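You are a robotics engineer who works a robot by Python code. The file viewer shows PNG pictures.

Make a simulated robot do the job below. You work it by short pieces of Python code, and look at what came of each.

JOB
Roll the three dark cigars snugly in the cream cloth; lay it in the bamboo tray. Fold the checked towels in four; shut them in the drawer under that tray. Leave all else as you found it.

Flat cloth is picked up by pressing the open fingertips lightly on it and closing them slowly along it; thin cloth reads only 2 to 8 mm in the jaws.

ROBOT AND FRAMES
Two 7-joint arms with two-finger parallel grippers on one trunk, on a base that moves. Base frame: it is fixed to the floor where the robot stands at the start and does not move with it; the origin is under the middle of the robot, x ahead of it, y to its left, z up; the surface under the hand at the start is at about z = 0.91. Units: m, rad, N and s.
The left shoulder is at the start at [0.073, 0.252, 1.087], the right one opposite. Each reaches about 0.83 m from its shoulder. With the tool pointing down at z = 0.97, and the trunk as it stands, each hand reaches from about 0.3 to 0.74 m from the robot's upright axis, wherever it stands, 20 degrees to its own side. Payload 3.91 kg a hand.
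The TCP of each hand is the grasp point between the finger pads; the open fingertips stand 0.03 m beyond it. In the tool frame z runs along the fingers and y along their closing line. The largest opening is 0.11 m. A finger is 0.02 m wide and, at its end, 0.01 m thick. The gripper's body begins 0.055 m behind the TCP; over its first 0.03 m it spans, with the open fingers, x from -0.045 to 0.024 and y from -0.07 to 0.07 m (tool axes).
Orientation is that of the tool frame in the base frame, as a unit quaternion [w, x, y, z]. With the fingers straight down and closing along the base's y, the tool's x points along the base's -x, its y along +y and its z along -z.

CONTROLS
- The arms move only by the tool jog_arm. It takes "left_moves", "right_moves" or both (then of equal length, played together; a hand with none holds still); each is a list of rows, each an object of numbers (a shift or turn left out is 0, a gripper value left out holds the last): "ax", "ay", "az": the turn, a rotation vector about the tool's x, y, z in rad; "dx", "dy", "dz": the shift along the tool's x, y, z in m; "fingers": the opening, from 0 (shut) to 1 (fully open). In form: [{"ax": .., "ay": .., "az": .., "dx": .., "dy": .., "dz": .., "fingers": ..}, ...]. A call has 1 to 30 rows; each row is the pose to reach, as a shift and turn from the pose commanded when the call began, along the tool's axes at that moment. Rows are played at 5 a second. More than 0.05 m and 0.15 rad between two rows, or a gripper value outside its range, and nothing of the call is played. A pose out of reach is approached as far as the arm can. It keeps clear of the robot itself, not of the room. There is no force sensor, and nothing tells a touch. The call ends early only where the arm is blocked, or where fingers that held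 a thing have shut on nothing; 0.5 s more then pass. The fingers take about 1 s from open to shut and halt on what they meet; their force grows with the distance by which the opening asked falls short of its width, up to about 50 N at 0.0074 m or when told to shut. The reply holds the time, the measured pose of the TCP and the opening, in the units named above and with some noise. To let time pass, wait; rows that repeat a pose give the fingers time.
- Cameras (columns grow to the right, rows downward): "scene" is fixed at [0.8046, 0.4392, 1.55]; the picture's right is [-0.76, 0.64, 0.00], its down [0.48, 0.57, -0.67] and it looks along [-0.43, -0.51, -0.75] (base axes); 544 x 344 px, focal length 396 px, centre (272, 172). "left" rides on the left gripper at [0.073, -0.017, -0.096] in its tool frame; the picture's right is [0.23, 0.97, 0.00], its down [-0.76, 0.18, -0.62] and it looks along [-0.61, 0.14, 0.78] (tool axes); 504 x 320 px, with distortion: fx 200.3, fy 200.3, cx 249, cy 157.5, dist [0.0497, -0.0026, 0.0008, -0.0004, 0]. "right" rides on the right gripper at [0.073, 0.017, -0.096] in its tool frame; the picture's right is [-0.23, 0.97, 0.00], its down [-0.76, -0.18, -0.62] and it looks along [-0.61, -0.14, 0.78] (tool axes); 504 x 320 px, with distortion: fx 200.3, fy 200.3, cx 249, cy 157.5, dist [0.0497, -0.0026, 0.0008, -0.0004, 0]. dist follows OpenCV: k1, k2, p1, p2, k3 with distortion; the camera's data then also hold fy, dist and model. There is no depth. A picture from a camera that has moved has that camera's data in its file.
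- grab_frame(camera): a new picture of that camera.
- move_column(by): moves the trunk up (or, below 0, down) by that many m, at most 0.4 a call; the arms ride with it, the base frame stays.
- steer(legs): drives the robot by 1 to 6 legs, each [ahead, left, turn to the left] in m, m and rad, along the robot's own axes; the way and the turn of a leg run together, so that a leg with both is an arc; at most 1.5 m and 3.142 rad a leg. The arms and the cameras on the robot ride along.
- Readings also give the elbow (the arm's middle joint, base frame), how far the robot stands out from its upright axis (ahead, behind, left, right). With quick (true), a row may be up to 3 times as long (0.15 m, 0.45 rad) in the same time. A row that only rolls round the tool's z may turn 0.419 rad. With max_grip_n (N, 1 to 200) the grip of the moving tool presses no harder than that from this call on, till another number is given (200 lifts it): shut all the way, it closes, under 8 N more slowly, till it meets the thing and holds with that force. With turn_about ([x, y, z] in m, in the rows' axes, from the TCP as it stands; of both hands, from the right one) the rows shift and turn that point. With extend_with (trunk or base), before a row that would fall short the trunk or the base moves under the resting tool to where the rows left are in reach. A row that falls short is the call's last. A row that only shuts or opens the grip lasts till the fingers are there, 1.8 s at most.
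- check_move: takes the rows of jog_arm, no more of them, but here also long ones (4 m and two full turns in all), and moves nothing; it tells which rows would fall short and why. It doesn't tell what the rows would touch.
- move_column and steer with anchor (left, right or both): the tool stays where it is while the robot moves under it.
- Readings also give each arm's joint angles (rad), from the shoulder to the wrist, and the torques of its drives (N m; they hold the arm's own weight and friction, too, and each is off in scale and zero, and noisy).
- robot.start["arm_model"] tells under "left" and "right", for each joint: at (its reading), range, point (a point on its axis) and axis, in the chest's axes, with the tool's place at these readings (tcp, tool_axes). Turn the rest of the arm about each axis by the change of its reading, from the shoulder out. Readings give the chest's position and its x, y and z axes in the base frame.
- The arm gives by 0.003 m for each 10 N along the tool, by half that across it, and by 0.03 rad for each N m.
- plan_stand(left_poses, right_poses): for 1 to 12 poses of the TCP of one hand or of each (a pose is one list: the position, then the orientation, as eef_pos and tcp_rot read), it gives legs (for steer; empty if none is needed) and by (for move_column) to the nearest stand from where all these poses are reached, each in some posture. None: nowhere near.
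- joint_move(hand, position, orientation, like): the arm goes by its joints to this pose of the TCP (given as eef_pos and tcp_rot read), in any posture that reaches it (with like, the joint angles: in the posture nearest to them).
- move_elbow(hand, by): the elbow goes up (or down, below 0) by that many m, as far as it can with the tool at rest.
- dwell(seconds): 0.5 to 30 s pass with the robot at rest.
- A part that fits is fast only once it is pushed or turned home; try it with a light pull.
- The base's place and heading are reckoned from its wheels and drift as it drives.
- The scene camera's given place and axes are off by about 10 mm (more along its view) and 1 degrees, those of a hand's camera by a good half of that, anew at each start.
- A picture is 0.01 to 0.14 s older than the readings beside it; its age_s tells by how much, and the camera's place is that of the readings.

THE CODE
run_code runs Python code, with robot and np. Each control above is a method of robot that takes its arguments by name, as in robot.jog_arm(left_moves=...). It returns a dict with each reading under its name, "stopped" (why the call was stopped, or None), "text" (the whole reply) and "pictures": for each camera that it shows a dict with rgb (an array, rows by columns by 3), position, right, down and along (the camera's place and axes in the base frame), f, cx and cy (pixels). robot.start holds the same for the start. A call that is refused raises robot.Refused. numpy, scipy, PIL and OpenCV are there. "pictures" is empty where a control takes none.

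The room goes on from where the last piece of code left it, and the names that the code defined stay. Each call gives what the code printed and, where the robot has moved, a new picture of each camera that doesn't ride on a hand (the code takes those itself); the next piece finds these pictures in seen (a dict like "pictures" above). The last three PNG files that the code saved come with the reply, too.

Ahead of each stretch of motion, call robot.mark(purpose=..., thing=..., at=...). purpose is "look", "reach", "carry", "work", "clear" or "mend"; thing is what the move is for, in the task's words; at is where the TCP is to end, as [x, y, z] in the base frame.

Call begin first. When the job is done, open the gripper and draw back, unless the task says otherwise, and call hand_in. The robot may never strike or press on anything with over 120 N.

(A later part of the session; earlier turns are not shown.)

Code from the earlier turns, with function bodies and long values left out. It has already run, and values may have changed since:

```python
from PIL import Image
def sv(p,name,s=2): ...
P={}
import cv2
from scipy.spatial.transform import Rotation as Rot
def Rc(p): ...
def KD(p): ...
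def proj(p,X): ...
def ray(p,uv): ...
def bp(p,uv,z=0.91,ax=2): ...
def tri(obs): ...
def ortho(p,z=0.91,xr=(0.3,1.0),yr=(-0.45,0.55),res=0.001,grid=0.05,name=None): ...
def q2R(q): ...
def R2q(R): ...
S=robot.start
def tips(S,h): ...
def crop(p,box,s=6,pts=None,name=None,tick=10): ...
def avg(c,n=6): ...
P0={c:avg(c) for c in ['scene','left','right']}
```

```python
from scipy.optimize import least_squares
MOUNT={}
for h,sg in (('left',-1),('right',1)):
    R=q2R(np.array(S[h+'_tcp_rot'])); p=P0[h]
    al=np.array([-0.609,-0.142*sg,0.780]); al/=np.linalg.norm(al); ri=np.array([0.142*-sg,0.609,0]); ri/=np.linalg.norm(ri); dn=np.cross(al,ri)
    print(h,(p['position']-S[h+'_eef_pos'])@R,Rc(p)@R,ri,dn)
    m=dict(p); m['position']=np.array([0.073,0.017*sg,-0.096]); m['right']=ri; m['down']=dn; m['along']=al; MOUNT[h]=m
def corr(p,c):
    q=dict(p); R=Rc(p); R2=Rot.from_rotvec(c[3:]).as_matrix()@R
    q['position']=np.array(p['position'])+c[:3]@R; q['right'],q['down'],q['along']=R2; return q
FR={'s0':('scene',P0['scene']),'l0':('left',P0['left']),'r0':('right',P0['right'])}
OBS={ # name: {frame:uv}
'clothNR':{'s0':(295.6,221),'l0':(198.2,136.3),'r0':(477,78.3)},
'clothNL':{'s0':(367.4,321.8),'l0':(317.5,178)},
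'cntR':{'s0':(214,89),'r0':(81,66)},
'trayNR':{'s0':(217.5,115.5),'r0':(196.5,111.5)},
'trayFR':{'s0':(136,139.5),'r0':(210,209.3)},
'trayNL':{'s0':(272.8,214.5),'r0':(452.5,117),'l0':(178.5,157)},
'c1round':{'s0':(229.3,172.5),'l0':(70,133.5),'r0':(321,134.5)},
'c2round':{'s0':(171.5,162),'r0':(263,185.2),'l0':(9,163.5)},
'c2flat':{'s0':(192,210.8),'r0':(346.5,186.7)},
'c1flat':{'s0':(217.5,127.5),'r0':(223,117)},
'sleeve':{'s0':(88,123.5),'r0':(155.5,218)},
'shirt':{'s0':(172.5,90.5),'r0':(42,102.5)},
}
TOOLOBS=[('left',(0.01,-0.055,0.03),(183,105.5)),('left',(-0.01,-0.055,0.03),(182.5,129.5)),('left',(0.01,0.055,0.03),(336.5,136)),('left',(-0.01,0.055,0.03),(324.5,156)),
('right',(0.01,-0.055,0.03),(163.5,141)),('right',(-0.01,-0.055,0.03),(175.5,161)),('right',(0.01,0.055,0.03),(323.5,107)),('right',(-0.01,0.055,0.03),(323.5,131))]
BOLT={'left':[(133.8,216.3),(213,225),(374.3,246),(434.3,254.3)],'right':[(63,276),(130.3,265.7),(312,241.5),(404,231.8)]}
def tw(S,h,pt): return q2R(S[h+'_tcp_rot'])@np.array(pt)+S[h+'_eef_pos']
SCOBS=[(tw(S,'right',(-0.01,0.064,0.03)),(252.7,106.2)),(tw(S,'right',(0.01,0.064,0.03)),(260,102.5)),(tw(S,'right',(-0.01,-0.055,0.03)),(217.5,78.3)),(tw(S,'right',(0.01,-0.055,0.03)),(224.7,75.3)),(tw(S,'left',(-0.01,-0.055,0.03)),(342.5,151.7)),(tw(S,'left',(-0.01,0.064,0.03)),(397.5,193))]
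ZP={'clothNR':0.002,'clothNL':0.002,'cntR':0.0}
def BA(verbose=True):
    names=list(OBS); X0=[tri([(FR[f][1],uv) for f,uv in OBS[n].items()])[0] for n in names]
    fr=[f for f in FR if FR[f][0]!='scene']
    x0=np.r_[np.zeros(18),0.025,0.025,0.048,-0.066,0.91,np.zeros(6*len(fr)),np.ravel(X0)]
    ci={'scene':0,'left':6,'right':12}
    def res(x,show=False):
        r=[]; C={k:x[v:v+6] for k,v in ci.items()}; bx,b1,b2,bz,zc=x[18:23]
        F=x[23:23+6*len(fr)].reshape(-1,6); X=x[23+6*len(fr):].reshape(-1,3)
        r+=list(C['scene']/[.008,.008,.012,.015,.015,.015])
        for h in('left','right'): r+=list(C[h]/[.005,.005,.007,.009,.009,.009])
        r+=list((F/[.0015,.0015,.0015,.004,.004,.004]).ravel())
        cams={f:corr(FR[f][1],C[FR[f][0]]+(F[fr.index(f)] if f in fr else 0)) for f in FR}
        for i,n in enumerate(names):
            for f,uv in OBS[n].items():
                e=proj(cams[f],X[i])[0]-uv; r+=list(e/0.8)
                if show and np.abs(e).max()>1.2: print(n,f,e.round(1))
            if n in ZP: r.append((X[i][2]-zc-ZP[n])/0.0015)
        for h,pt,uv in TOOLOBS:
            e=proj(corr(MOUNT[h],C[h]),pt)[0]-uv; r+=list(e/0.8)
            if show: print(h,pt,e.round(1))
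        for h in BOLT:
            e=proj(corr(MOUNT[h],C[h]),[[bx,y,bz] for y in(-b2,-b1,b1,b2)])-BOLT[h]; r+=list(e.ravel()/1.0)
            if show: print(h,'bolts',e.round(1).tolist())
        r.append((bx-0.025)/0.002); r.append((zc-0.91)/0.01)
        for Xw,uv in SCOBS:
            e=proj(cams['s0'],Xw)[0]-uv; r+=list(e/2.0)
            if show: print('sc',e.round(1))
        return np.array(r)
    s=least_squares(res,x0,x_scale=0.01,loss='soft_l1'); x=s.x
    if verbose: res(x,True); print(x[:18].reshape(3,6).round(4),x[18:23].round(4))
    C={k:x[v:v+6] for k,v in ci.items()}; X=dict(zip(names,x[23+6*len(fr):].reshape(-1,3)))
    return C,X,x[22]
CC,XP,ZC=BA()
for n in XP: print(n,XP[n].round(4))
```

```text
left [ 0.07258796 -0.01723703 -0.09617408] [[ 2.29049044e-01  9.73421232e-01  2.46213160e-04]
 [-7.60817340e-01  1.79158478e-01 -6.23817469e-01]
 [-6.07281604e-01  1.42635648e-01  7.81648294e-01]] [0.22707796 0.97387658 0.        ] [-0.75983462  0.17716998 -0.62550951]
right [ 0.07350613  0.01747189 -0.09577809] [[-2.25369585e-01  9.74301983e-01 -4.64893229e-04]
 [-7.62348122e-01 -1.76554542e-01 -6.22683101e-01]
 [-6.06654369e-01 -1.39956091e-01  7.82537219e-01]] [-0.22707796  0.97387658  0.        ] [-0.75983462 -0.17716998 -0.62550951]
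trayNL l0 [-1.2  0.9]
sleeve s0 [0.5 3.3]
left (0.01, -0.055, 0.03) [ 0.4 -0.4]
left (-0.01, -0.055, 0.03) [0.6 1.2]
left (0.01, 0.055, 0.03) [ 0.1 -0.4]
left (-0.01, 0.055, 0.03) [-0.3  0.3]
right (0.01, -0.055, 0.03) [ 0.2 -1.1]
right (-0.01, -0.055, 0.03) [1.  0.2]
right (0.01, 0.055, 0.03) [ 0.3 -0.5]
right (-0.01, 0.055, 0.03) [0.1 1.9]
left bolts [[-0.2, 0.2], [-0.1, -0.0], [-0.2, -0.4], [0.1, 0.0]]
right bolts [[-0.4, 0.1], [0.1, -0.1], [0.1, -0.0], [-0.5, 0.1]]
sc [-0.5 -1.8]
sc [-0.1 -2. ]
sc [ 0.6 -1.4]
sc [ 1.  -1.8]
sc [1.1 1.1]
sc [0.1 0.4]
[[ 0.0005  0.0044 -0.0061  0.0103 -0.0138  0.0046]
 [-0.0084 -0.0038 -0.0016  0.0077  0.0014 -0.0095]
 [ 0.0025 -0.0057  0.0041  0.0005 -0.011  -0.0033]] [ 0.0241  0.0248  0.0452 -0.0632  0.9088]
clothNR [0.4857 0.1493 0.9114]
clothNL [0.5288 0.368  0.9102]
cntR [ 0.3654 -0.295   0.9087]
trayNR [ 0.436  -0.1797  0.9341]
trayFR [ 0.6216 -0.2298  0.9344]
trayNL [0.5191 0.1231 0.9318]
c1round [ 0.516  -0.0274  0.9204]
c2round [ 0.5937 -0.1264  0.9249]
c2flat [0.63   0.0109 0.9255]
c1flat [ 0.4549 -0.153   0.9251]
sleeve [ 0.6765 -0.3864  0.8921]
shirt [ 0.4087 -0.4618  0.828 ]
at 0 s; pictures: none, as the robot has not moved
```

```python
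def cam(c,n=4): 
    p=avg(c,n); q=corr(p,CC[c]); q['raw']=p; return q
s0=corr(P0['scene'],CC['scene']); l0=corr(P0['left'],CC['left']); r0=corr(P0['right'],CC['right'])
np.set_printoptions(precision=4,suppress=True,linewidth=160)
e=bp(s0,[(218,91),(260,147),(300,197.5),(350,262),(380,301),(410,343)],ZC); print(e); print(np.polyfit(e[:,1],e[:,0],1))
e=bp(l0,[(80,72),(160,100.5),(200,113),(280,142),(320,160),(400,189),(460,211)],ZC); print(e); print(np.polyfit(e[:,1],e[:,0],1))
print('cloth',bp(s0,[(295.6,221),(367.4,321.8),(143.6,293),(159.5,343),(331,343)],ZC+.002))
print('cig',bp(s0,[(229.3,172.5),(217.5,127.5),(171.5,162),(192,210.8),(194.5,223.3),(261.5,197.5)],0.923))
print('pull',tri([(l0,(96,49)),(r0,(292,52))]),tri([(l0,(128,45)),(r0,(322,36))]))
ortho(s0,ZC,name='a.png',xr=(0.3,1.1),yr=(-0.45,0.6))
crop(P0['left'],(60,20,200,110),9,None,'b.png')
```

```text
[[ 0.363  -0.283   0.9088]
 [ 0.4092 -0.0528  0.9088]
 [ 0.4383  0.1119  0.9088]
 [ 0.4692  0.277   0.9088]
 [ 0.4849  0.359   0.9088]
 [ 0.5024  0.4336  0.9088]]
[0.1912 0.4175]
[[0.4272 0.0055 0.9088]
 [0.4414 0.0963 0.9088]
 [0.4473 0.15   0.9088]
 [0.4686 0.2767 0.9088]
 [0.4882 0.3538 0.9088]
 [0.519  0.5266 0.9088]
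 [0.547  0.6783 0.9088]]
[0.1812 0.4229]
cloth [[0.4854 0.1495 0.9108]
 [0.5291 0.3686 0.9108]
 [0.7817 0.0917 0.9108]
 [0.8025 0.1808 0.9108]
 [0.5982 0.3535 0.9108]]
cig [[ 0.5156 -0.0246  0.923 ]
 [ 0.4538 -0.1547  0.923 ]
 [ 0.5931 -0.1281  0.923 ]
 [ 0.6296  0.0087  0.923 ]
 [ 0.6418  0.0361  0.923 ]
 [ 0.5056  0.0699  0.923 ]]
pull (array([ 0.4334, -0.0389,  0.795 ]), [0.001, 0.001]) (array([0.4198, 0.0092, 0.7901]), [0.0028, 0.0028])
at 0 s; pictures: a.png, b.png
```

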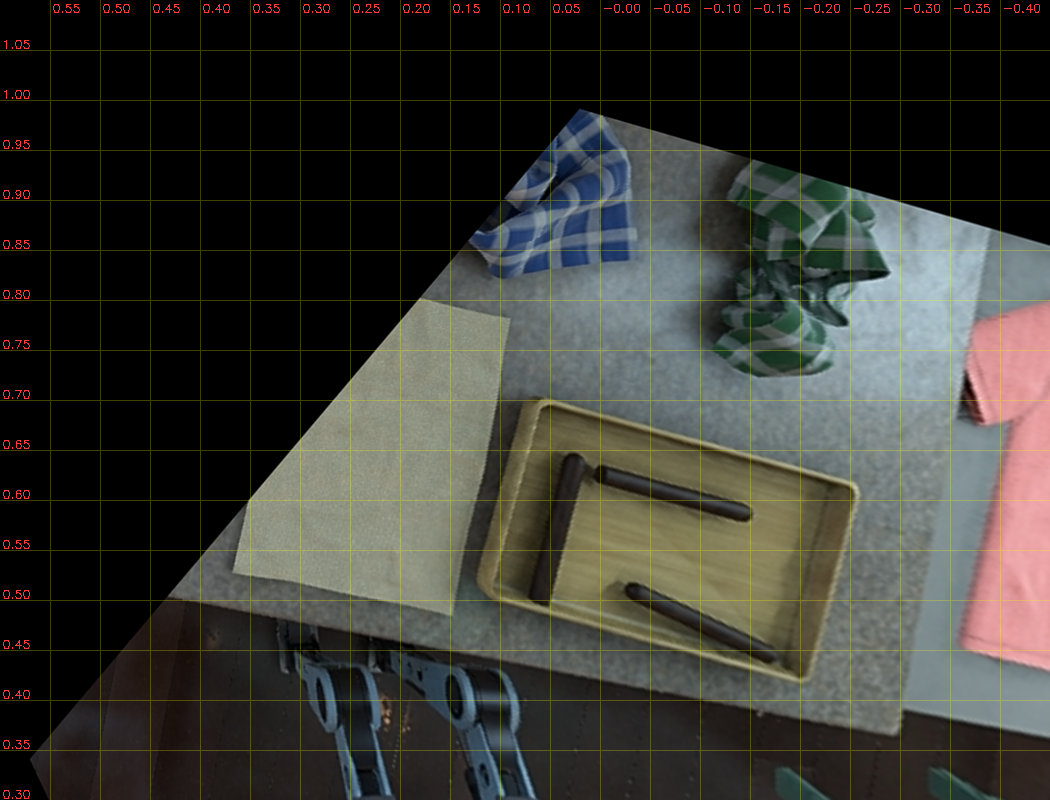

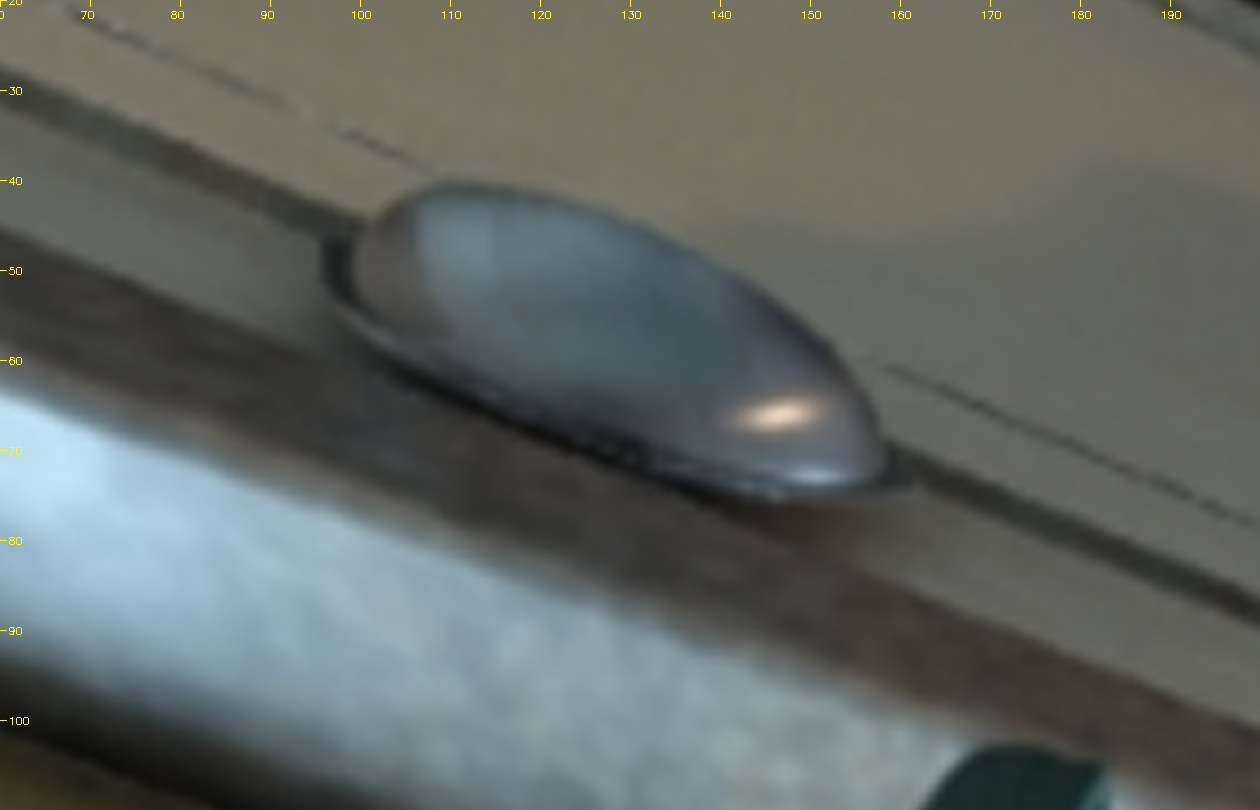

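```python
TH=np.radians(-10.8); U=np.array([np.cos(TH),np.sin(TH),0]); V=np.array([-np.sin(TH),np.cos(TH),0]); Z=np.array([0,0,1.]); RW=np.c_[U,V,Z]
def W(u,v,z): return u*U+v*V+z*Z
def uvz(X): return np.array(X)@RW
for y in (-0.08,-0.11,-0.14): print('knees',bp(s0,[(299,189)],y,1),bp(s0,[(347,233)],-y,1))
print('feet',bp(s0,[(333,243),(365,284),(345,235),(381,268)],0.0))
AM=robot.start['arm_model']
def fk(h,q):
    m=AM[h]; R=np.eye(3); t=np.zeros(3); pts=[];axs=[]
    for i in range(7):
        a=np.array(m['axis'][i]); a=a/np.linalg.norm(a); p=np.array(m['point'][i])
        pts.append(R@p+t); axs.append(R@a)
        Ri=Rot.from_rotvec(a*(q[i]-m['at'][i])).as_matrix(); t=R@(p-Ri@p)+t; R=R@Ri
    T=np.array(m['tool_axes']).T
    return R@np.array(m['tcp'])+t,R@T,np.array(pts),np.array(axs)
def chest(S): return np.array(S['chest position']),np.array(S['chest axes']).T
cp,cR=chest(S)
for h in('left','right'):
    t,R,pts,_=fk(h,S[h+'_joint angles']); print(cR@t+cp,R2q(cR@R)); print(pts@cR.T+cp)
def ik(h,pos,Rg,q0,cp,cR,it=80):
    pos=cR.T@(pos-cp); Rg=cR.T@Rg; q=np.array(q0,float); rg=np.array(AM[h]['range']); mid=rg.mean(1); hw=(rg[:,1]-rg[:,0])/2
    for k in range(it):
        t,R,pts,axs=fk(h,q); e=np.r_[pos-t,0.3*Rot.from_matrix(Rg@R.T).as_rotvec()]
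        J=np.r_[np.cross(axs,t-pts).T,0.3*axs.T]; Ji=J.T@np.linalg.inv(J@J.T+1e-4*np.eye(6))
        g=-((q-mid)/hw)**7*0.3*(k<it-15)
        dq=Ji@e+(np.eye(7)-Ji@J)@g; n=np.abs(dq).max(); dq*=min(1,0.2/max(n,1e-9)); q=np.clip(q+dq,rg[:,0]+.02,rg[:,1]-.02)
    return q,np.linalg.norm(e),np.min(np.minimum(q-rg[:,0],rg[:,1]-q))
def RT(yaw=0,pu=0,pv=0):
    # down; yaw about z (0: tool x along -U); pu: wrist leans toward +U; pv: wrist leans toward +V   (degrees)
    R=np.c_[[-1,0,0],[0,1,0],[0,0,-1]].astype(float)
    return RW@Rot.from_euler('y',pu,degrees=True).as_matrix()@Rot.from_euler('x',-pv,degrees=True).as_matrix()@Rot.from_euler('z',yaw,degrees=True).as_matrix()@R
def stand(u,v,dz=0): return W(u,v,dz)+RW@cp, RW@cR
for bu,bv in[(0.08,0.3),(0.15,0.3),(0.15,0.35)]:
  c,R_=stand(bu,bv); print('stand',bu,bv)
  for h,yaw in(('right',90),('right',-90),('left',90),('left',-90)):
    out=[]
    q=np.array(S[h+'_joint angles'])
    for yy in np.linspace(0,yaw,4): q,e,m=ik(h,W(0.55,0.35,0.96),RT(yy),q,c,R_)
    for u,pu in[(0.55,-35),(0.55,0),(0.58,55),(0.72,0),(0.72,-35),(0.72,0),(0.75,55)]:
        Rg=RT(yaw,pu); q,e,m=ik(h,W(u,0.35,0.925)-0.03*Rg[:,2],Rg,q,c,R_); out.append((round(e,3),round(m,2)))
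    print(h,yaw,[(float(a),float(b)) for a,b in out],q.round(2))
```

```text
knees [[ 0.2336 -0.08    0.5893]] [[0.1563 0.08   0.4512]]
knees [[ 0.2007 -0.11    0.5343]] [[0.2099 0.11   0.5416]]
knees [[ 0.1679 -0.14    0.4793]] [[0.2636 0.14   0.632 ]]
feet [[-0.0233 -0.0745  0.    ]
 [ 0.0171  0.1492  0.    ]
 [-0.0962 -0.0683  0.    ]
 [-0.0924  0.1452  0.    ]]
[0.379  0.215  1.0759] [np.float64(-0.0019374458161596029), np.float64(-0.0037957795151253248), np.float64(0.9999798948618743), np.float64(-0.004695554665520381)]
[[0.0729 0.182  1.087 ]
 [0.0729 0.252  1.087 ]
 [0.1259 0.3311 1.1168]
 [0.2702 0.4975 1.1985]
 [0.322  0.4144 1.2297]
 [0.3797 0.2169 1.2659]
 [0.3795 0.2164 1.2109]]
[ 0.4174 -0.115   1.0729] [np.float64(0.0019875863269142985), np.float64(0.0034355250316852252), np.float64(0.9999917211973803), np.float64(-0.0008967748047614237)]
[[ 0.0729 -0.182   1.087 ]
 [ 0.0729 -0.252   1.087 ]
 [ 0.1494 -0.3066  1.1206]
 [ 0.342  -0.4091  1.2075]
 [ 0.3841 -0.319   1.2338]
 [ 0.4167 -0.1147  1.2629]
 [ 0.4169 -0.1148  1.2079]]
stand 0.08 0.3
right 90 [(0.0, 0.27), (0.081, 0.02), (0.299, 0.03), (0.323, 0.02), (0.069, 0.02), (0.323, 0.02), (0.352, 0.05)] [ 2.04 -0.15 -1.21  0.32 -1.17  1.96 -2.9 ]
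right -90 [(0.0, 0.47), (0.0, 0.49), (0.106, 0.05), (0.01, 0.02), (0.0, 0.45), (0.01, 0.02), (0.187, 0.05)] [ 2.12 -0.22 -1.41  0.29 -1.21  1.96 -0.85]
left 90 [(0.035, 0.02), (0.0, 0.09), (0.124, 0.02), (0.0, 0.42), (0.0, 0.23), (0.0, 0.41), (0.177, 0.02)] [ 2.15 -0.21 -1.55  0.08  1.94 -1.99  2.03]
left -90 [(0.0, 0.29), (0.0, 0.47), (0.124, 0.02), (0.0, 0.4), (0.0, 0.6), (0.0, 0.4), (0.177, 0.02)] [ 2.15 -0.21 -1.54  0.08  1.93 -1.99 -1.11]
stand 0.15 0.3
right 90 [(0.0, 0.38), (0.014, 0.02), (0.188, 0.02), (0.191, 0.02), (0.005, 0.02), (0.191, 0.02), (0.323, 0.05)] [ 2.01 -0.2  -1.19  0.31 -1.16  1.96 -2.91]
right -90 [(0.0, 0.38), (0.0, 0.51), (0.0, 0.02), (0.0, 0.36), (0.0, 0.49), (0.0, 0.36), (0.147, 0.06)] [ 2.12 -0.27 -1.54  0.25 -1.01  1.95 -0.82]
left 90 [(0.135, 0.02), (0.007, 0.02), (0.0, 0.06), (0.0, 0.37), (0.0, 0.09), (0.0, 0.37), (0.139, 0.02)] [ 2.12 -0.2  -1.67  0.14  2.16 -1.99  2.13]
left -90 [(0.0, 0.1), (0.0, 0.48), (0.0, 0.02), (0.0, 0.45), (0.0, 0.54), (0.0, 0.45), (0.14, 0.02)] [ 2.12 -0.2  -1.63  0.14  2.11 -1.99 -1.02]
stand 0.15 0.35
right 90 [(0.0, 0.23), (0.018, 0.02), (0.167, 0.02), (0.187, 0.02), (0.003, 0.02), (0.187, 0.02), (0.325, 0.02)] [ 2.05 -0.22 -1.23  0.12 -1.15  1.99 -2.98]
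right -90 [(0.0, 0.23), (0.0, 0.52), (0.0, 0.08), (0.0, 0.47), (0.0, 0.6), (0.0, 0.47), (0.142, 0.02)] [ 2.12 -0.31 -1.62  0.05 -1.01  1.99 -0.99]
left 90 [(0.143, 0.02), (0.003, 0.02), (0.0, 0.04), (0.0, 0.35), (0.0, 0.05), (0.0, 0.35), (0.143, 0.02)] [ 2.12 -0.31 -1.6   0.05  2.11 -1.99  2.15]
left -90 [(0.0, 0.23), (0.0, 0.5), (0.003, 0.02), (0.0, 0.44), (0.0, 0.54), (0.0, 0.44), (0.143, 0.02)] [ 2.12 -0.3  -1.55  0.05  2.05 -1.99 -0.99]
at 0 s; pictures: none, as the robot has not moved
```

```python
from scipy.spatial.transform import Slerp
def seq(h,poses,c,R_,q=None,n=3):
    q=np.array(S[h+'_joint angles']) if q is None else q; out=[]
    t,R,_,_=fk(h,q); p0=R_@t+c; R0=R_@R
    for p,Rg in poses:
        sl=Slerp([0,1],Rot.from_matrix([R0,Rg]))
        for s in np.linspace(0,1,n+1)[1:]: q,e,m=ik(h,p0+(p-p0)*s,sl(s).as_matrix(),q,c,R_,it=30)
        p0,R0=p,Rg; out.append('%.3f/%.2f'%(e,m))
    return out,q
for n in ['c1round','c1flat','c2round','c2flat','trayNR','trayFR','trayNL','clothNR','clothNL']: print(n,uvz(XP[n]))
for bu,bv in[(0.08,0.28),(0.11,0.30)]:
    c,R_=stand(bu,bv); print(bu,bv)
    print(seq('right',[(W(.556,.16,.95),RT(-3)),(W(.54,.35,.95),RT(-90)),(W(.61,.05,.95),RT(-94)),(W(.56,.35,.95),RT(-90)),(W(.5,.04,.95),RT(-104)),(W(.55,.38,.96),RT(-90)),(W(.47,.265,.94),RT(-90)),(W(.58,.265,.97),RT(-90,20)),(W(.53,.35,.97),RT(-180,-75)),(W(.76,.35,.96),RT(-180,-75)),(W(.74,.35,.95),RT(-90,-10))],c,R_))
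    print(seq('left',[(W(.47,.435,.94),RT(-90)),(W(.58,.435,.97),RT(-90,20)),(W(.53,.35,.97),RT(-180,-75)),(W(.76,.35,.96),RT(-180,-75)),(W(.74,.35,.95),RT(-90,-10))],c,R_))
```

```text
c1round [0.512  0.0698 0.9204]
c1flat [ 0.4755 -0.0651  0.9251]
c2round [ 0.6069 -0.0129  0.9249]
c2flat [0.6168 0.1287 0.9255]
trayNR [ 0.4619 -0.0948  0.9341]
trayFR [ 0.6536 -0.1092  0.9344]
trayNL [0.4868 0.2182 0.9318]
clothNR [0.4491 0.2376 0.9114]
clothNL [0.4505 0.4605 0.9102]
0.08 0.28
(['0.000/0.48', '0.000/0.43', '0.000/0.44', '0.000/0.42', '0.000/0.34', '0.000/0.33', '0.000/0.52', '0.000/0.35', '0.000/0.18', '0.000/0.21', '0.015/0.02'], array([ 2.206 , -0.3814, -1.6397,  0.2557, -1.5501,  1.4942, -0.9112]))
(['0.000/0.28', '0.000/0.28', '0.000/0.06', '0.000/0.72', '0.000/0.41'], array([ 2.123 ,  0.1765, -1.4242,  1.0396,  1.377 , -1.5933, -0.7215]))
0.11 0.3
(['0.000/0.47', '0.000/0.50', '0.000/0.43', '0.000/0.50', '0.000/0.23', '0.000/0.41', '0.000/0.38', '0.000/0.38', '0.000/0.12', '0.000/0.20', '0.000/0.29'], array([ 2.2537, -0.1114, -1.6842,  0.86  , -1.519 ,  1.4698, -0.6005]))
(['0.000/0.20', '0.000/0.31', '0.000/0.04', '0.000/0.62', '0.000/0.44'], array([ 2.1612,  0.2013, -1.5007,  1.1892,  1.4451, -1.5697, -0.5871]))
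at 0 s; pictures: none, as the robot has not moved
```

```python
from scipy.interpolate import PchipInterpolator
# told base frame -> counter frame (u,v,z):  X_c = TR @ X_told + TT
TR=RW.T.copy(); TT=np.zeros(3)
def toC(X): return np.array(X)@TR.T+TT
def toT(X): return (np.array(X,float)-TT)@TR
def RO(yaw=0,pu=0,pv=0): return RW.T@RT(yaw,pu,pv)   # tool orientation in the counter frame
def camC(p):
    q=dict(p); q['position']=toC(p['position'])
    for k in('right','down','along'): q[k]=TR@np.array(p[k])
    return q
def scC(p):
    q=corr(p,CC['scene']); q['position']=RW.T@q['position']
    for k in('right','down','along'): q[k]=RW.T@np.array(q[k])
    return q
def look(c,n=3):
    p=avg(c,n); q=scC(p) if c=='scene' else camC(corr(p,CC[c])); q['raw']=p; return q
ST=dict(S); CMD={}; GR={'left':1.0,'right':1.0}
def sync(hs=('left','right')):
    for h in hs: CMD[h]=(np.array(ST[h+'_eef_pos'],float),q2R(ST[h+'_tcp_rot']))
sync()
def upd(r):
    global ST
    ST={**ST,**{k:v for k,v in r.items() if k!='pictures'}}
    if r.get('stopped'): print('STOPPED',r['stopped']); print(r['text'])
def pose(h): return toC(ST[h+'_eef_pos']),TR@q2R(ST[h+'_tcp_rot'])
def cmd(h): return toC(CMD[h][0]),TR@CMD[h][1]
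def rep(hs=('left','right')):
    for h in hs:
        p,R=pose(h); pc,Rc_=cmd(h)
        print(h,'at',p.round(4),'err',((p-pc)*1000).round(1),'rot',np.degrees(Rot.from_matrix(R@Rc_.T).as_rotvec()).round(1),'gap',ST[h+'_finger_gap'],'q',np.round(ST[h+'_joint angles'],2),'tau',ST[h+'_joint torques'])
    print('clock',ST['clock'])
def mark(purpose,thing,at): robot.mark(purpose=purpose,thing=thing,at=[float(x) for x in toT(at)])
def base(): 
    x,y,a=ST['robot x, y, heading']; p=toC([x,y,0]); return p[0],p[1],a+np.arctan2(TR[1,0],TR[0,0])
def drive(u,v,a=0,**kw):
    u0,v0,a0=base(); d=np.array([u-u0,v-v0]); c,s=np.cos(a0),np.sin(a0); d=np.array([c*d[0]+s*d[1],-s*d[0]+c*d[1]]); t=a-a0
    M=np.eye(2) if abs(t)<1e-4 else np.array([[np.sin(t)/t,-(1-np.cos(t))/t],[(1-np.cos(t))/t,np.sin(t)/t]])
    l=np.linalg.solve(M,d); r=robot.steer(legs=[[float(l[0]),float(l[1]),float(t)]],**kw); upd(r); sync(); print('base',np.round(base(),4)); return r
def wp(p,R=None,g=None,v=0.04,n=None,w=0.12): return dict(p=np.array(p,float),R=R,g=g,v=v,n=n,w=w)   # g: opening in m
def plan(h,wps,ns=None):
    p0,R0=cmd(h); Ps=[p0];Rs=[R0];Gs=[GR[h]];N=[]
    for i,w in enumerate(wps):
        R=Rs[-1] if w['R'] is None else w['R']; g=Gs[-1] if w['g'] is None else min(1,w['g']/0.11)
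        a=np.linalg.norm(Rot.from_matrix(R@Rs[-1].T).as_rotvec())
        N.append(w['n'] or int(max(1,np.ceil(np.linalg.norm(w['p']-Ps[-1])/w['v']-1e-6),np.ceil(a/w['w']-1e-6))))
        Ps.append(w['p']);Rs.append(R);Gs.append(g)
    if ns is not None: N=list(ns)
    T=np.r_[0,np.cumsum(N)]; t=np.arange(1,T[-1]+1)
    Pi=PchipInterpolator(T,np.array(Ps))(t) ; Ri=Slerp(T,Rot.from_matrix(Rs))(t).as_matrix(); Gi=np.interp(t,T,Gs)
    return list(zip(Pi,Ri,Gi)),N
def densify(h_trs):
    # insert rows wherever a step is over the limits (both hands together)
    out={h:[] for h in h_trs}; prev={h:(*cmd(h),GR[h]) for h in h_trs}
    for i in range(len(next(iter(h_trs.values())))):
        k=1
        for h,tr in h_trs.items():
            k=max(k,int(np.ceil(np.linalg.norm(tr[i][0]-prev[h][0])/0.0495)),int(np.ceil(np.linalg.norm(Rot.from_matrix(tr[i][1]@prev[h][1].T).as_rotvec())/0.148)))
        for h,tr in h_trs.items():
            sl=Slerp([0,1],Rot.from_matrix([prev[h][1],tr[i][1]]))
            for s in np.linspace(0,1,k+1)[1:]: out[h].append((prev[h][0]+(tr[i][0]-prev[h][0])*s,sl(s).as_matrix(),prev[h][2]+(tr[i][2]-prev[h][2])*s))
            prev[h]=tr[i]
    return out
def rows(h,tr):
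    p0,R0=cmd(h); out=[]
    for p,R,g in tr:
        d=R0.T@(p-p0); a=Rot.from_matrix(R0.T@R).as_rotvec()
        out.append(dict(dx=float(d[0]),dy=float(d[1]),dz=float(d[2]),ax=float(a[0]),ay=float(a[1]),az=float(a[2]),fingers=float(np.clip(g,0,1))))
    return out
def play(trs,check=False,dens=True,**kw):
    if dens: trs=densify(trs)
    n=len(next(iter(trs.values())))
    if check:
        idx=np.unique(np.linspace(0,n-1,min(n,30)).round().astype(int))
        r=robot.check_move(**{h+'_moves':rows(h,[tr[i] for i in idx]) for h,tr in trs.items()}); print(n,'rows:',r['text'][:900]); return r
    k=int(np.ceil(n/30)); cuts=np.linspace(0,n,k+1).round().astype(int)
    for a,b in zip(cuts[:-1],cuts[1:]):
        r=robot.jog_arm(**{h+'_moves':rows(h,tr[a:b]) for h,tr in trs.items()},**kw); upd(r)
        for h,tr in trs.items():
            CMD[h]=(toT(tr[b-1][0]),TR.T@tr[b-1][1]); GR[h]=float(tr[b-1][2])
        bad=[h for h in trs if np.linalg.norm(pose(h)[0]-cmd(h)[0])>0.012]
        if r.get('stopped') or bad:
            if not r.get('stopped'): print(r['text'])
            sync(list(trs)); raise RuntimeError('move ended short')
    return r
def go(left=None,right=None,check=False,**kw):
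    d={h:w for h,w in(('left',left),('right',right)) if w}
    pl={h:plan(h,w) for h,w in d.items()}
    if len(d)==2 and len(left)==len(right):
        ns=np.maximum(pl['left'][1],pl['right'][1]); pl={h:plan(h,w,ns) for h,w in d.items()}
    trs={h:p[0] for h,p in pl.items()}; n=max(len(t) for t in trs.values())
    for h in trs: trs[h]=trs[h]+[trs[h][-1]]*(n-len(trs[h]))
    return play(trs,check,**kw)
def grip(left=None,right=None,n=1,**kw):
    return go(left=None if left is None else [wp(cmd('left')[0],None,left,n=n)],right=None if right is None else [wp(cmd('right')[0],None,right,n=n)],**kw)
def show(p,name,s=2,pts=None,rot=False):
    H,W_=p['rgb'].shape[:2]; o=crop(p,(0,0,W_,H),s,None if pts is None else proj(p,pts),None,tick=20 if s>2 else 40); Image.fromarray(o).save(name)
mark('reach','dark cigars',[0.52,0.185,1.073])
r=drive(0.10,0.30,0); print(r['text'])
L=look('left'); R_=look('right'); show(L,'b.png');show(R_,'c.png')
```

```text
base [ 0.1024  0.2976 -0.0075]
clock: 3.3
left_eef_pos: [0.5709, 0.4103, 1.0761]
left_tcp_rot: [-0.002, 0.093, 0.996, -0.004]
left_finger_gap: 0.1099
left_joint angles: [2.618, 0.915, -1.552, 2.154, 2.077, -1.737, 1.295]
left_joint torques: [12.16, -3.95, 6.47, -3.01, -0.07, 0.09, 0.03]
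left_elbow: [0.519, 0.7089, 1.1991]
right_eef_pos: [0.5453, 0.0787, 1.0733]
right_tcp_rot: [0.002, 0.101, 0.995, -0.001]
right_finger_gap: 0.1099
right_joint angles: [2.52, 0.579, -1.501, 1.948, -1.14, 1.712, -1.723]
right_joint torques: [14.7, 0.29, 6.86, -2.78, -0.05, 0.13, 0.09]
right_elbow: [0.414, -0.1948, 1.2079]
trunk travel left (down, up): [-0.351, 0.163]
robot x, y, heading: [0.1563, 0.2731, -0.196]
stands out: [0.46, 0.31, 0.56, 0.47]
chest position: [0.2124, 0.2618, 1.0973]
chest axes: [[0.844, -0.1658, -0.51], [0.1929, 0.9812, 0.0003], [0.5004, -0.0986, 0.8602]]
at 3 s; pictures: scene, b.png, c.png
```

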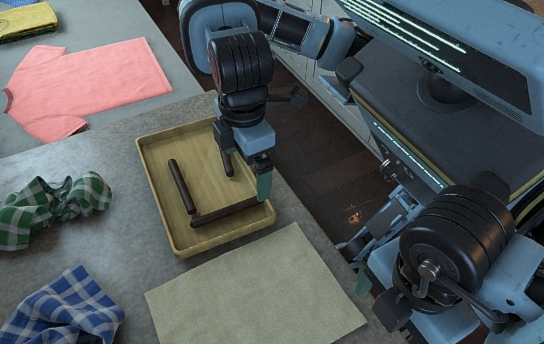

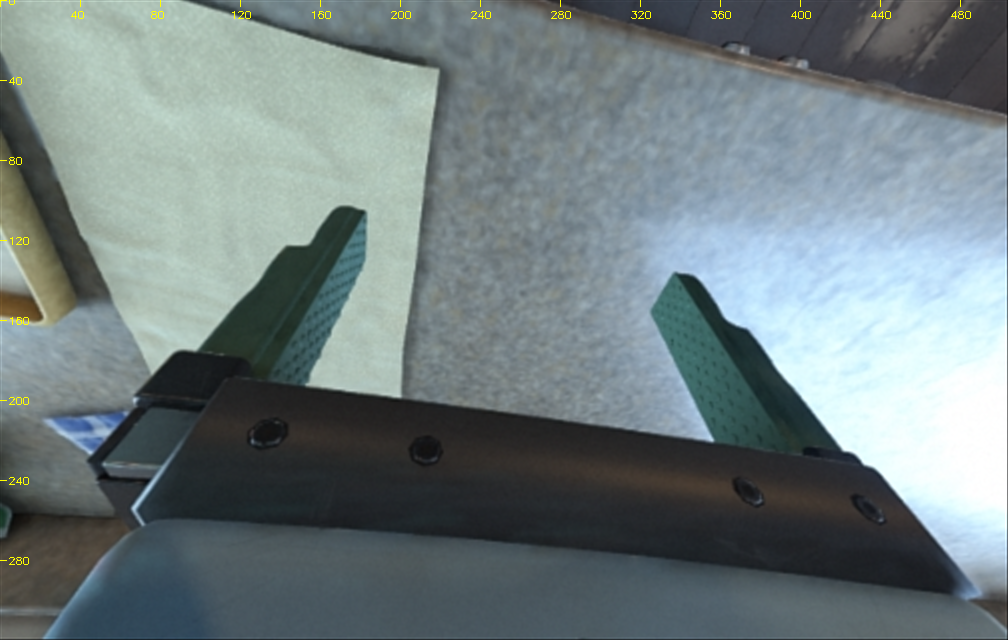

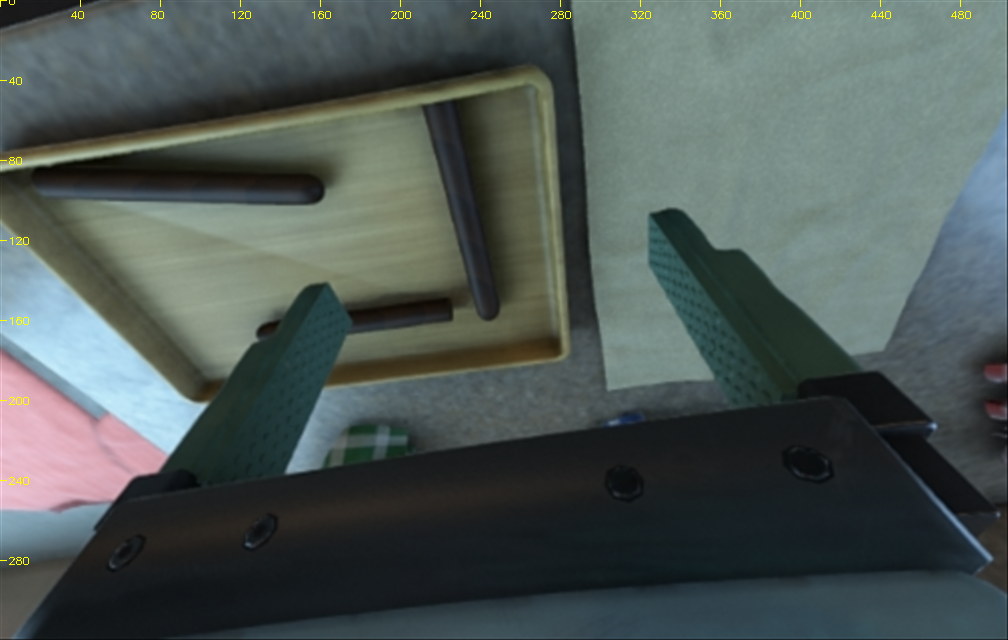

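```python
L1=look('left',5); R1=look('right',5); S1=look('scene',5); ST1=dict(ST)
crop(R1,(0,20,320,220),5,None,'a.png')
crop(L1,(0,0,240,280),4,None,'b.png')
crop(S1,(200,120,380,310),6,proj(S1,toC(np.r_[tips(ST,'left'),tips(ST,'right')])),'c.png')
```

```text
at 3 s; pictures: a.png, b.png, c.png
```

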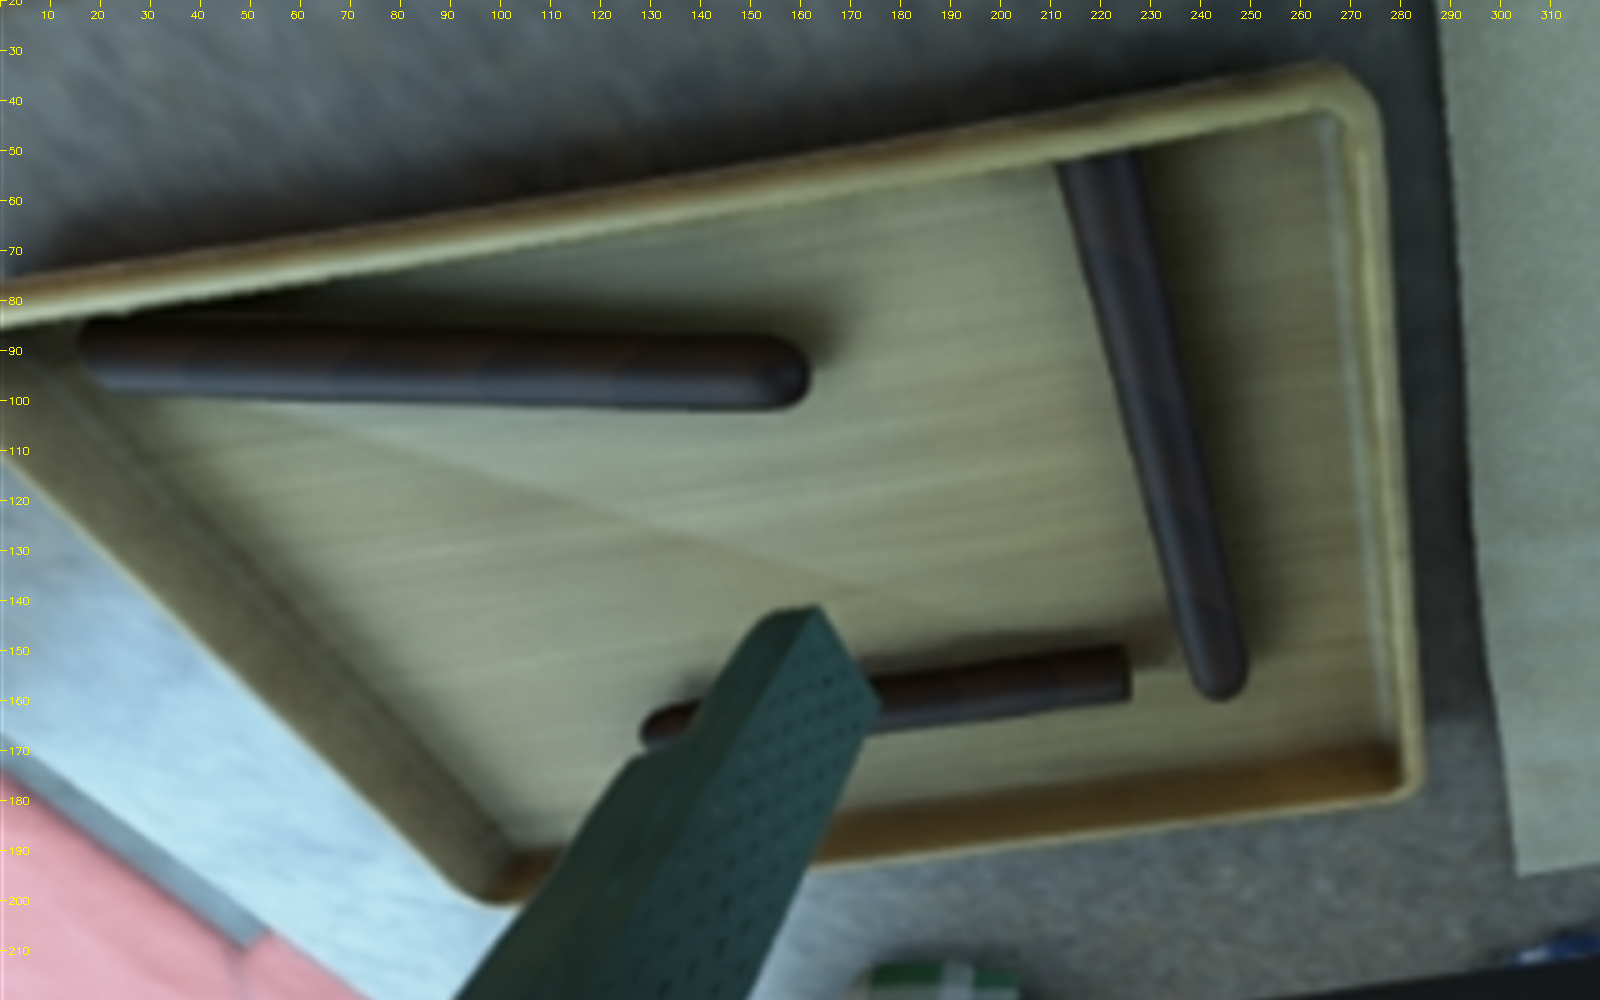

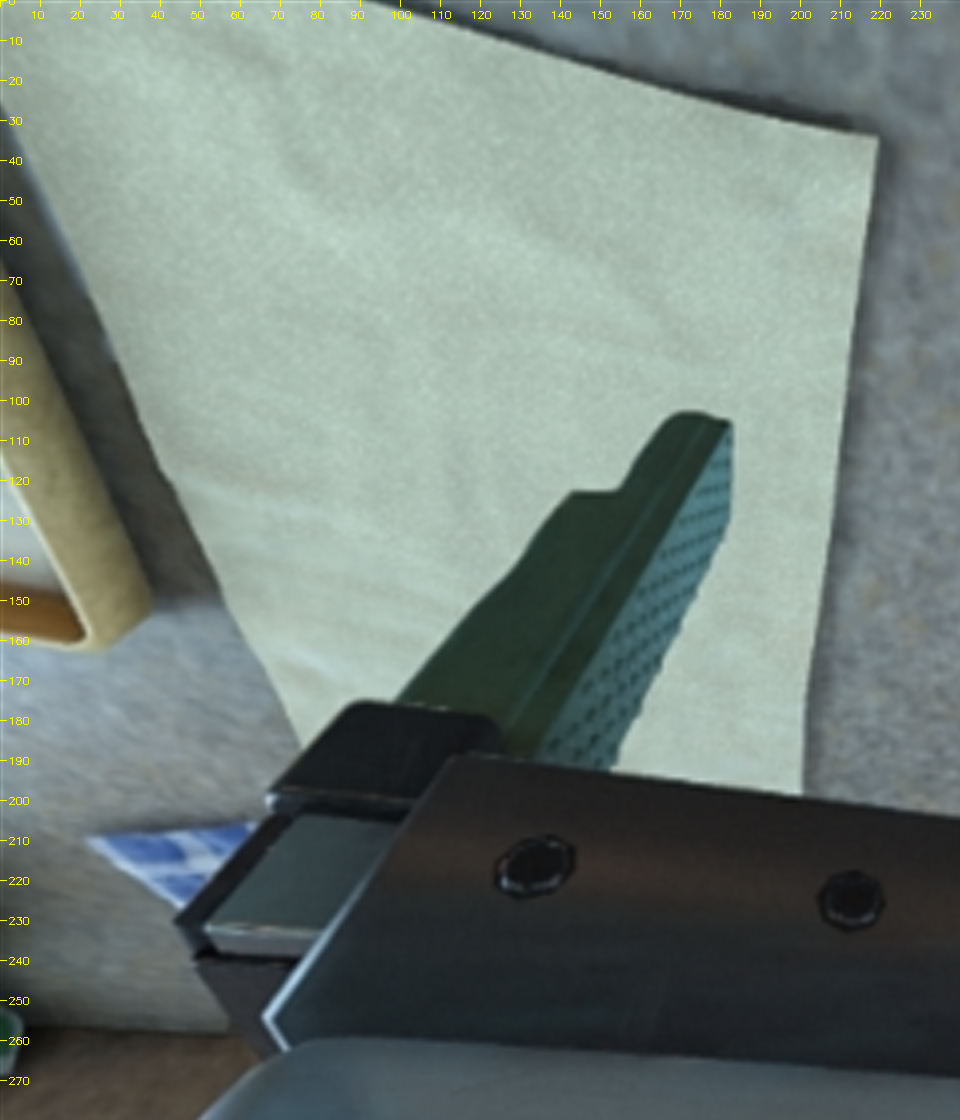

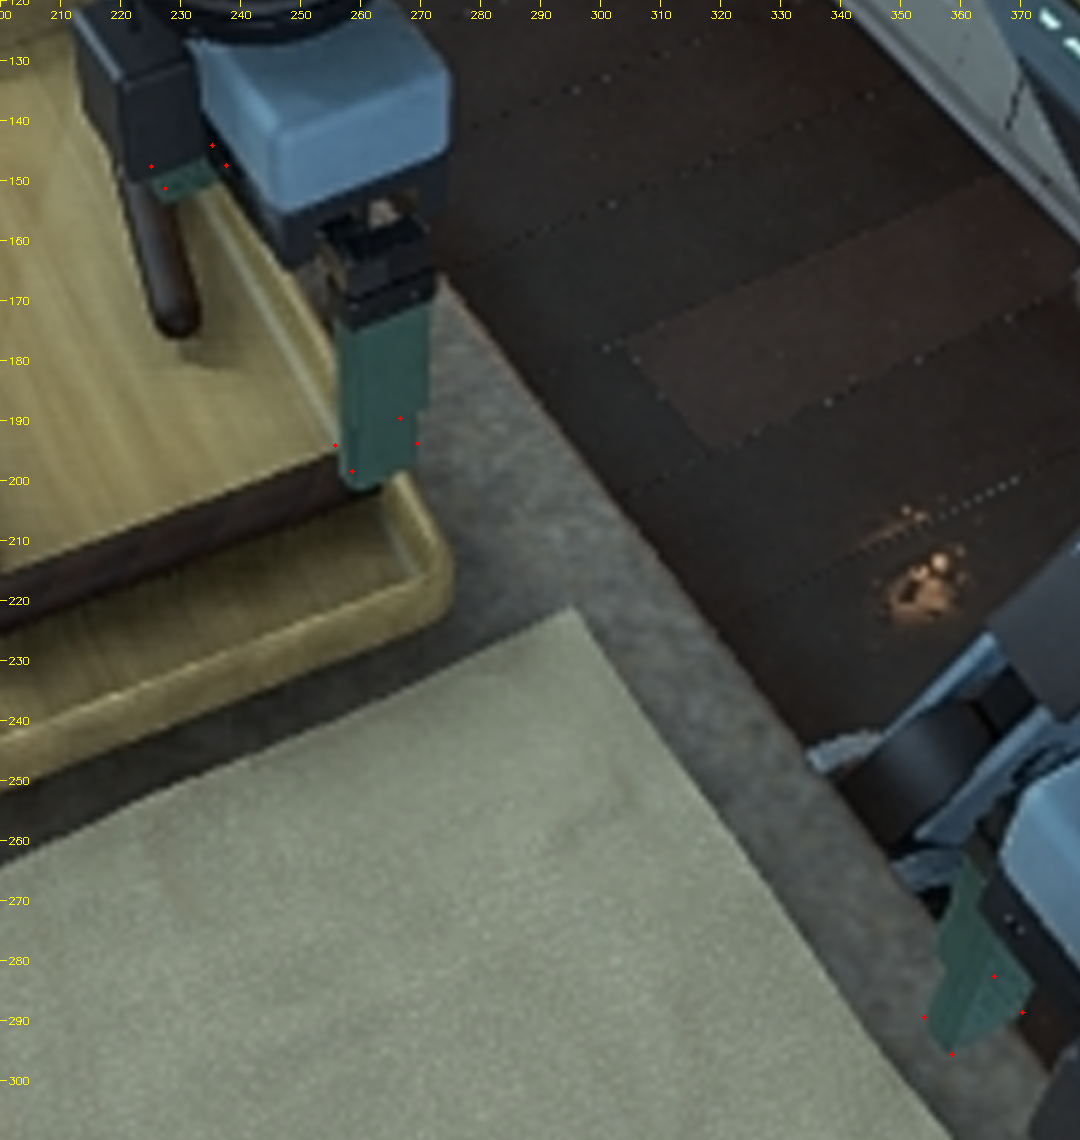

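```python
FR['l1']=('left',L1['raw']); FR['r1']=('right',R1['raw'])
FST={'l0':0,'r0':0,'l1':1,'r1':1}
FTOOL={'l0':(np.array(S['left_eef_pos']),q2R(S['left_tcp_rot'])),'r0':(np.array(S['right_eef_pos']),q2R(S['right_tcp_rot'])),'l1':(np.array(ST1['left_eef_pos']),q2R(ST1['left_tcp_rot'])),'r1':(np.array(ST1['right_eef_pos']),q2R(ST1['right_tcp_rot']))}
OBS['c1round']['r1']=(154,94.5); OBS['c1flat']['r1']=(20,90.5); OBS['c2flat']['r1']=(225.3,154.5); OBS['c2round']['r1']=(134,166)
OBS['c3round']={'s0':(194.5,223.3),'r1':(243.8,154.3)}
OBS['trayNL']['r1']=(271.5,41.5); OBS['trayFR']['r1']=(96,200.3); OBS['trayFL']={'s0':(175.3,250.5),'r1':(282,177.8),'l1':(23,160.8)}
OBS['clothFR']={'s0':(143.6,293),'r1':(303.5,195.3)}; OBS['clothNL']['l1']=(219.8,34.3); ZP['clothFR']=0.002
OBS.pop('sleeve',None)
SC2=[('r0',(-0.01,0.064,0.03),(252.7,106.2)),('r0',(0.01,0.064,0.03),(260,102.5)),('r0',(-0.01,-0.055,0.03),(217.5,78.3)),('r0',(0.01,-0.055,0.03),(224.7,75.3)),('l0',(-0.01,-0.055,0.03),(342.5,151.7)),('l0',(-0.01,0.064,0.03),(397.5,193)),
('r1',(-0.01,0.064,0.03),(259.3,202)),('r1',(0.01,0.064,0.03),(269,197.5)),('r1',(-0.01,-0.055,0.03),(227.5,153.8)),('l1',(-0.01,-0.055,0.03),(358.3,295.7)),('l1',(0.01,-0.055,0.03),(369.8,288.7))]
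def rigid(p,R,t):
    q=dict(p); q['position']=R@p['position']+t
    for k in('right','down','along'): q[k]=R@np.array(p[k])
    return q
def BA(verbose=True):
    names=list(OBS); X0=[tri([(corr(FR[f][1],CC[FR[f][0]]),uv) for f,uv in OBS[n].items()])[0] for n in names]
    fr=list(FST); ns=max(FST.values())
    x0=np.r_[CC['scene'],CC['left'],CC['right'],0.025,0.025,0.045,-0.063,0.909,np.zeros(6),np.zeros(3*ns),np.zeros(6*len(fr)),np.ravel(X0)]
    ci={'scene':0,'left':6,'right':12}; a=29+3*ns; b=a+6*len(fr)
    def tf(x,f):
        h=FR[f][0]; F=x[a:b].reshape(-1,6)[fr.index(f)]; off=x[23:26] if h=='left' else x[26:29]
        s=np.zeros(3) if FST[f]==0 else x[29+3*(FST[f]-1):29+3*FST[f]]
        p=FTOOL[f][0]; R=Rot.from_rotvec(F[3:]).as_matrix(); t=p-R@p+F[:3]+off
        Rs=Rot.from_rotvec([0,0,s[2]]).as_matrix(); return Rs@R,Rs@t+np.r_[s[:2],0]
    def res(x,show=False):
        r=[]; C={k:x[v:v+6] for k,v in ci.items()}; bx,b1,b2,bz,zc=x[18:23]; X=x[b:].reshape(-1,3)
        r+=list(C['scene']/[.008,.008,.012,.015,.015,.015])
        for h in('left','right'): r+=list(C[h]/[.005,.005,.007,.009,.009,.009])
        r+=list(x[23:29]/0.002); r+=list(x[29:a]/0.01); r+=list((x[a:b].reshape(-1,6)/[.0007,.0007,.0007,.004,.004,.004]).ravel())
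        T={f:tf(x,f) for f in fr}
        cams={f:rigid(corr(FR[f][1],C[FR[f][0]]),*T[f]) for f in fr}; cams['s0']=corr(FR['s0'][1],C['scene'])
        for i,n in enumerate(names):
            for f,uv in OBS[n].items():
                e=proj(cams[f],X[i])[0]-uv; r+=list(e/0.7)
                if show and np.abs(e).max()>1.2: print(n,f,e.round(1))
            if n in ZP: r.append((X[i][2]-zc-ZP[n])/0.0015)
        for h,pt,uv in TOOLOBS: r+=list((proj(corr(MOUNT[h],C[h]),pt)[0]-uv)/1.0)
        for h in BOLT: r+=list((proj(corr(MOUNT[h],C[h]),[[bx,y,bz] for y in(-b2,-b1,b1,b2)])-BOLT[h]).ravel())
        r.append((bx-0.025)/0.002); r.append((zc-0.91)/0.01)
        for f,pt,uv in SC2:
            e=proj(cams['s0'],T[f][0]@(FTOOL[f][1]@pt+FTOOL[f][0])+T[f][1])[0]-uv; r+=list(e/0.8)
            if show and np.abs(e).max()>1.0: print('sc',f,e.round(1))
        return np.array(r)
    s=least_squares(res,x0,x_scale=0.01,loss='soft_l1',max_nfev=30); x=s.x
    if verbose: res(x,True); print(x[:18].reshape(3,6).round(4),x[18:23].round(4),'off',x[23:29],'stand',x[29:a]); print(x[a:b].reshape(-1,6))
    return {k:x[v:v+6] for k,v in ci.items()},dict(zip(names,x[b:].reshape(-1,3))),x[22],{'left':x[23:26],'right':x[26:29]},x[29:a].reshape(-1,3)
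CC,XP,ZC,OFF,STD=BA()
for n in XP: print(n,uvz(XP[n]).round(4))
```

```text
trayNL s0 [0.7 1.3]
[[ 0.0014  0.      0.0021  0.0135 -0.0148  0.0048]
 [-0.0082 -0.0032 -0.0016  0.0036  0.002  -0.0114]
 [ 0.0024 -0.0051  0.0041 -0.0025 -0.0112 -0.0019]] [ 0.0241  0.0246  0.0449 -0.0636  0.9118] off [-0.0003 -0.0027  0.0025  0.0004  0.0026 -0.0026] stand [-0.001  -0.0017  0.0018]
[[-0.     -0.0001  0.0002  0.0017 -0.0003 -0.0021]
 [ 0.0001  0.0001  0.     -0.0005 -0.0001  0.001 ]
 [-0.     -0.0001  0.     -0.0001 -0.0001 -0.001 ]
 [-0.      0.0001 -0.0003 -0.0025  0.0008  0.0015]]
clothNR [0.4476 0.2362 0.9138]
clothNL [0.4487 0.4566 0.9132]
cntR [ 0.4131 -0.2145  0.9116]
trayNR [ 0.46   -0.0909  0.9363]
trayFR [ 0.6491 -0.1056  0.9349]
trayNL [0.4853 0.2173 0.9335]
c1round [0.5096 0.071  0.9221]
c2round [ 0.6022 -0.0108  0.9267]
c2flat [0.6127 0.1287 0.9272]
c1flat [ 0.473  -0.0617  0.9285]
shirt [ 0.4859 -0.3684  0.8307]
c3round [0.62   0.1549 0.9255]
trayFL [0.6717 0.2022 0.9368]
clothFR [0.7457 0.2356 0.9145]
at 3 s; pictures: none, as the robot has not moved
```

```python
def setstand(s):
    global TR,TT
    Rs=Rot.from_rotvec([0,0,s[2]]).as_matrix(); TR=RW.T@Rs; TT=RW.T@np.r_[s[:2],0]
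setstand(STD[0])
def pose(h): return toC(np.array(ST[h+'_eef_pos'])+OFF[h]),TR@q2R(ST[h+'_tcp_rot'])
def cmd(h): return toC(CMD[h][0]+OFF[h]),TR@CMD[h][1]
def fix(c,p):
    if c=='scene': q=scC(p)
    else:
        q=corr(p,CC[c]); q['position']=q['position']+OFF[c]; q=camC(q)
    q['raw']=p; return q
def look(c,n=3): return fix(c,avg(c,n))
def play(trs,check=False,dens=True,**kw):
    if dens: trs=densify(trs)
    n=len(next(iter(trs.values())))
    if check:
        idx=np.unique(np.linspace(0,n-1,min(n,30)).round().astype(int))
        r=robot.check_move(**{h+'_moves':rows(h,[tr[i] for i in idx]) for h,tr in trs.items()}); print(n,'rows:',r['text'][:900]); return r
    k=int(np.ceil(n/30)); cuts=np.linspace(0,n,k+1).round().astype(int)
    for a,b in zip(cuts[:-1],cuts[1:]):
        r=robot.jog_arm(**{h+'_moves':rows(h,tr[a:b]) for h,tr in trs.items()},**kw); upd(r)
        for h,tr in trs.items():
            CMD[h]=(toT(tr[b-1][0])-OFF[h],TR.T@tr[b-1][1]); GR[h]=float(tr[b-1][2])
        bad=[h for h in trs if np.linalg.norm(pose(h)[0]-cmd(h)[0])>0.012]
        if r.get('stopped') or bad:
            if not r.get('stopped'): print(r['text'])
            sync(list(trs)); raise RuntimeError('move ended short')
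    return r
R1=fix('right',R1['raw']); L1=fix('left',L1['raw']); S0=fix('scene',P0['scene'])
zc=0.926
print('c3',bp(R1,[(243.8,154.3),(220,53)],zc),bp(S0,[(194.5,223.3),(261.5,197.5)],zc))
print('c2',bp(R1,[(134,166),(225.3,154.5)],zc),bp(S0,[(171.5,162),(192,210.8)],zc))
print('c1',bp(R1,[(154,94.5),(20,90.5)],zc),bp(S0,[(229.3,172.5),(217.5,127.5)],zc))
d=ray(R1,[(150,86.7),(150,102)]); print('dia',np.arccos(d[0]@d[1])*np.linalg.norm(bp(R1,[(150,94.5)],zc)[0]-R1['position']))
d=ray(R1,[(221,96),(235.8,94)]); print('dia',np.arccos(d[0]@d[1])*np.linalg.norm(bp(R1,[(228,95)],zc)[0]-R1['position']))
print('wall',bp(R1,[(50,78),(150,61.5),(250,44.5),(270,60),(280,170)],0.935))
print('clothFL',bp(R1,[(443,175.5)],0.914),'red',bp(R1,[(496,186),(496,205)],0.92),'back',bp(L1,[(20,257),(55,258.5),(470,298)],ZC))
ortho(R1,zc,xr=(0.4,0.85),yr=(-0.15,0.55),res=0.0006,name='a.png');
```

```text
c3 [[0.62   0.1549 0.926 ]
 [0.4845 0.1642 0.926 ]] [[0.6199 0.1559 0.926 ]
 [0.4816 0.1636 0.926 ]]
c2 [[ 0.6017 -0.0115  0.926 ]
 [ 0.6138  0.1283  0.926 ]] [[ 0.6031 -0.012   0.926 ]
 [ 0.6132  0.1271  0.926 ]]
c1 [[ 0.5086  0.0748  0.926 ]
 [ 0.473  -0.0641  0.926 ]] [[ 0.5088  0.0739  0.926 ]
 [ 0.473  -0.0631  0.926 ]]
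dia 0.017167602650266515
dia 0.01773055097141903
wall [[ 0.4673 -0.0137  0.935 ]
 [ 0.4745  0.094   0.935 ]
 [ 0.4828  0.1966  0.935 ]
 [ 0.5011  0.2134  0.935 ]
 [ 0.6556  0.2024  0.935 ]]
clothFL [[0.7506 0.4594 0.914 ]] red [[0.7883 0.54   0.92  ]
 [0.8442 0.563  0.92  ]] back [[1.0496 0.038  0.9118]
 [1.047  0.1131 0.9118]
 [1.021  1.3573 0.9118]]
at 3 s; pictures: a.png
```

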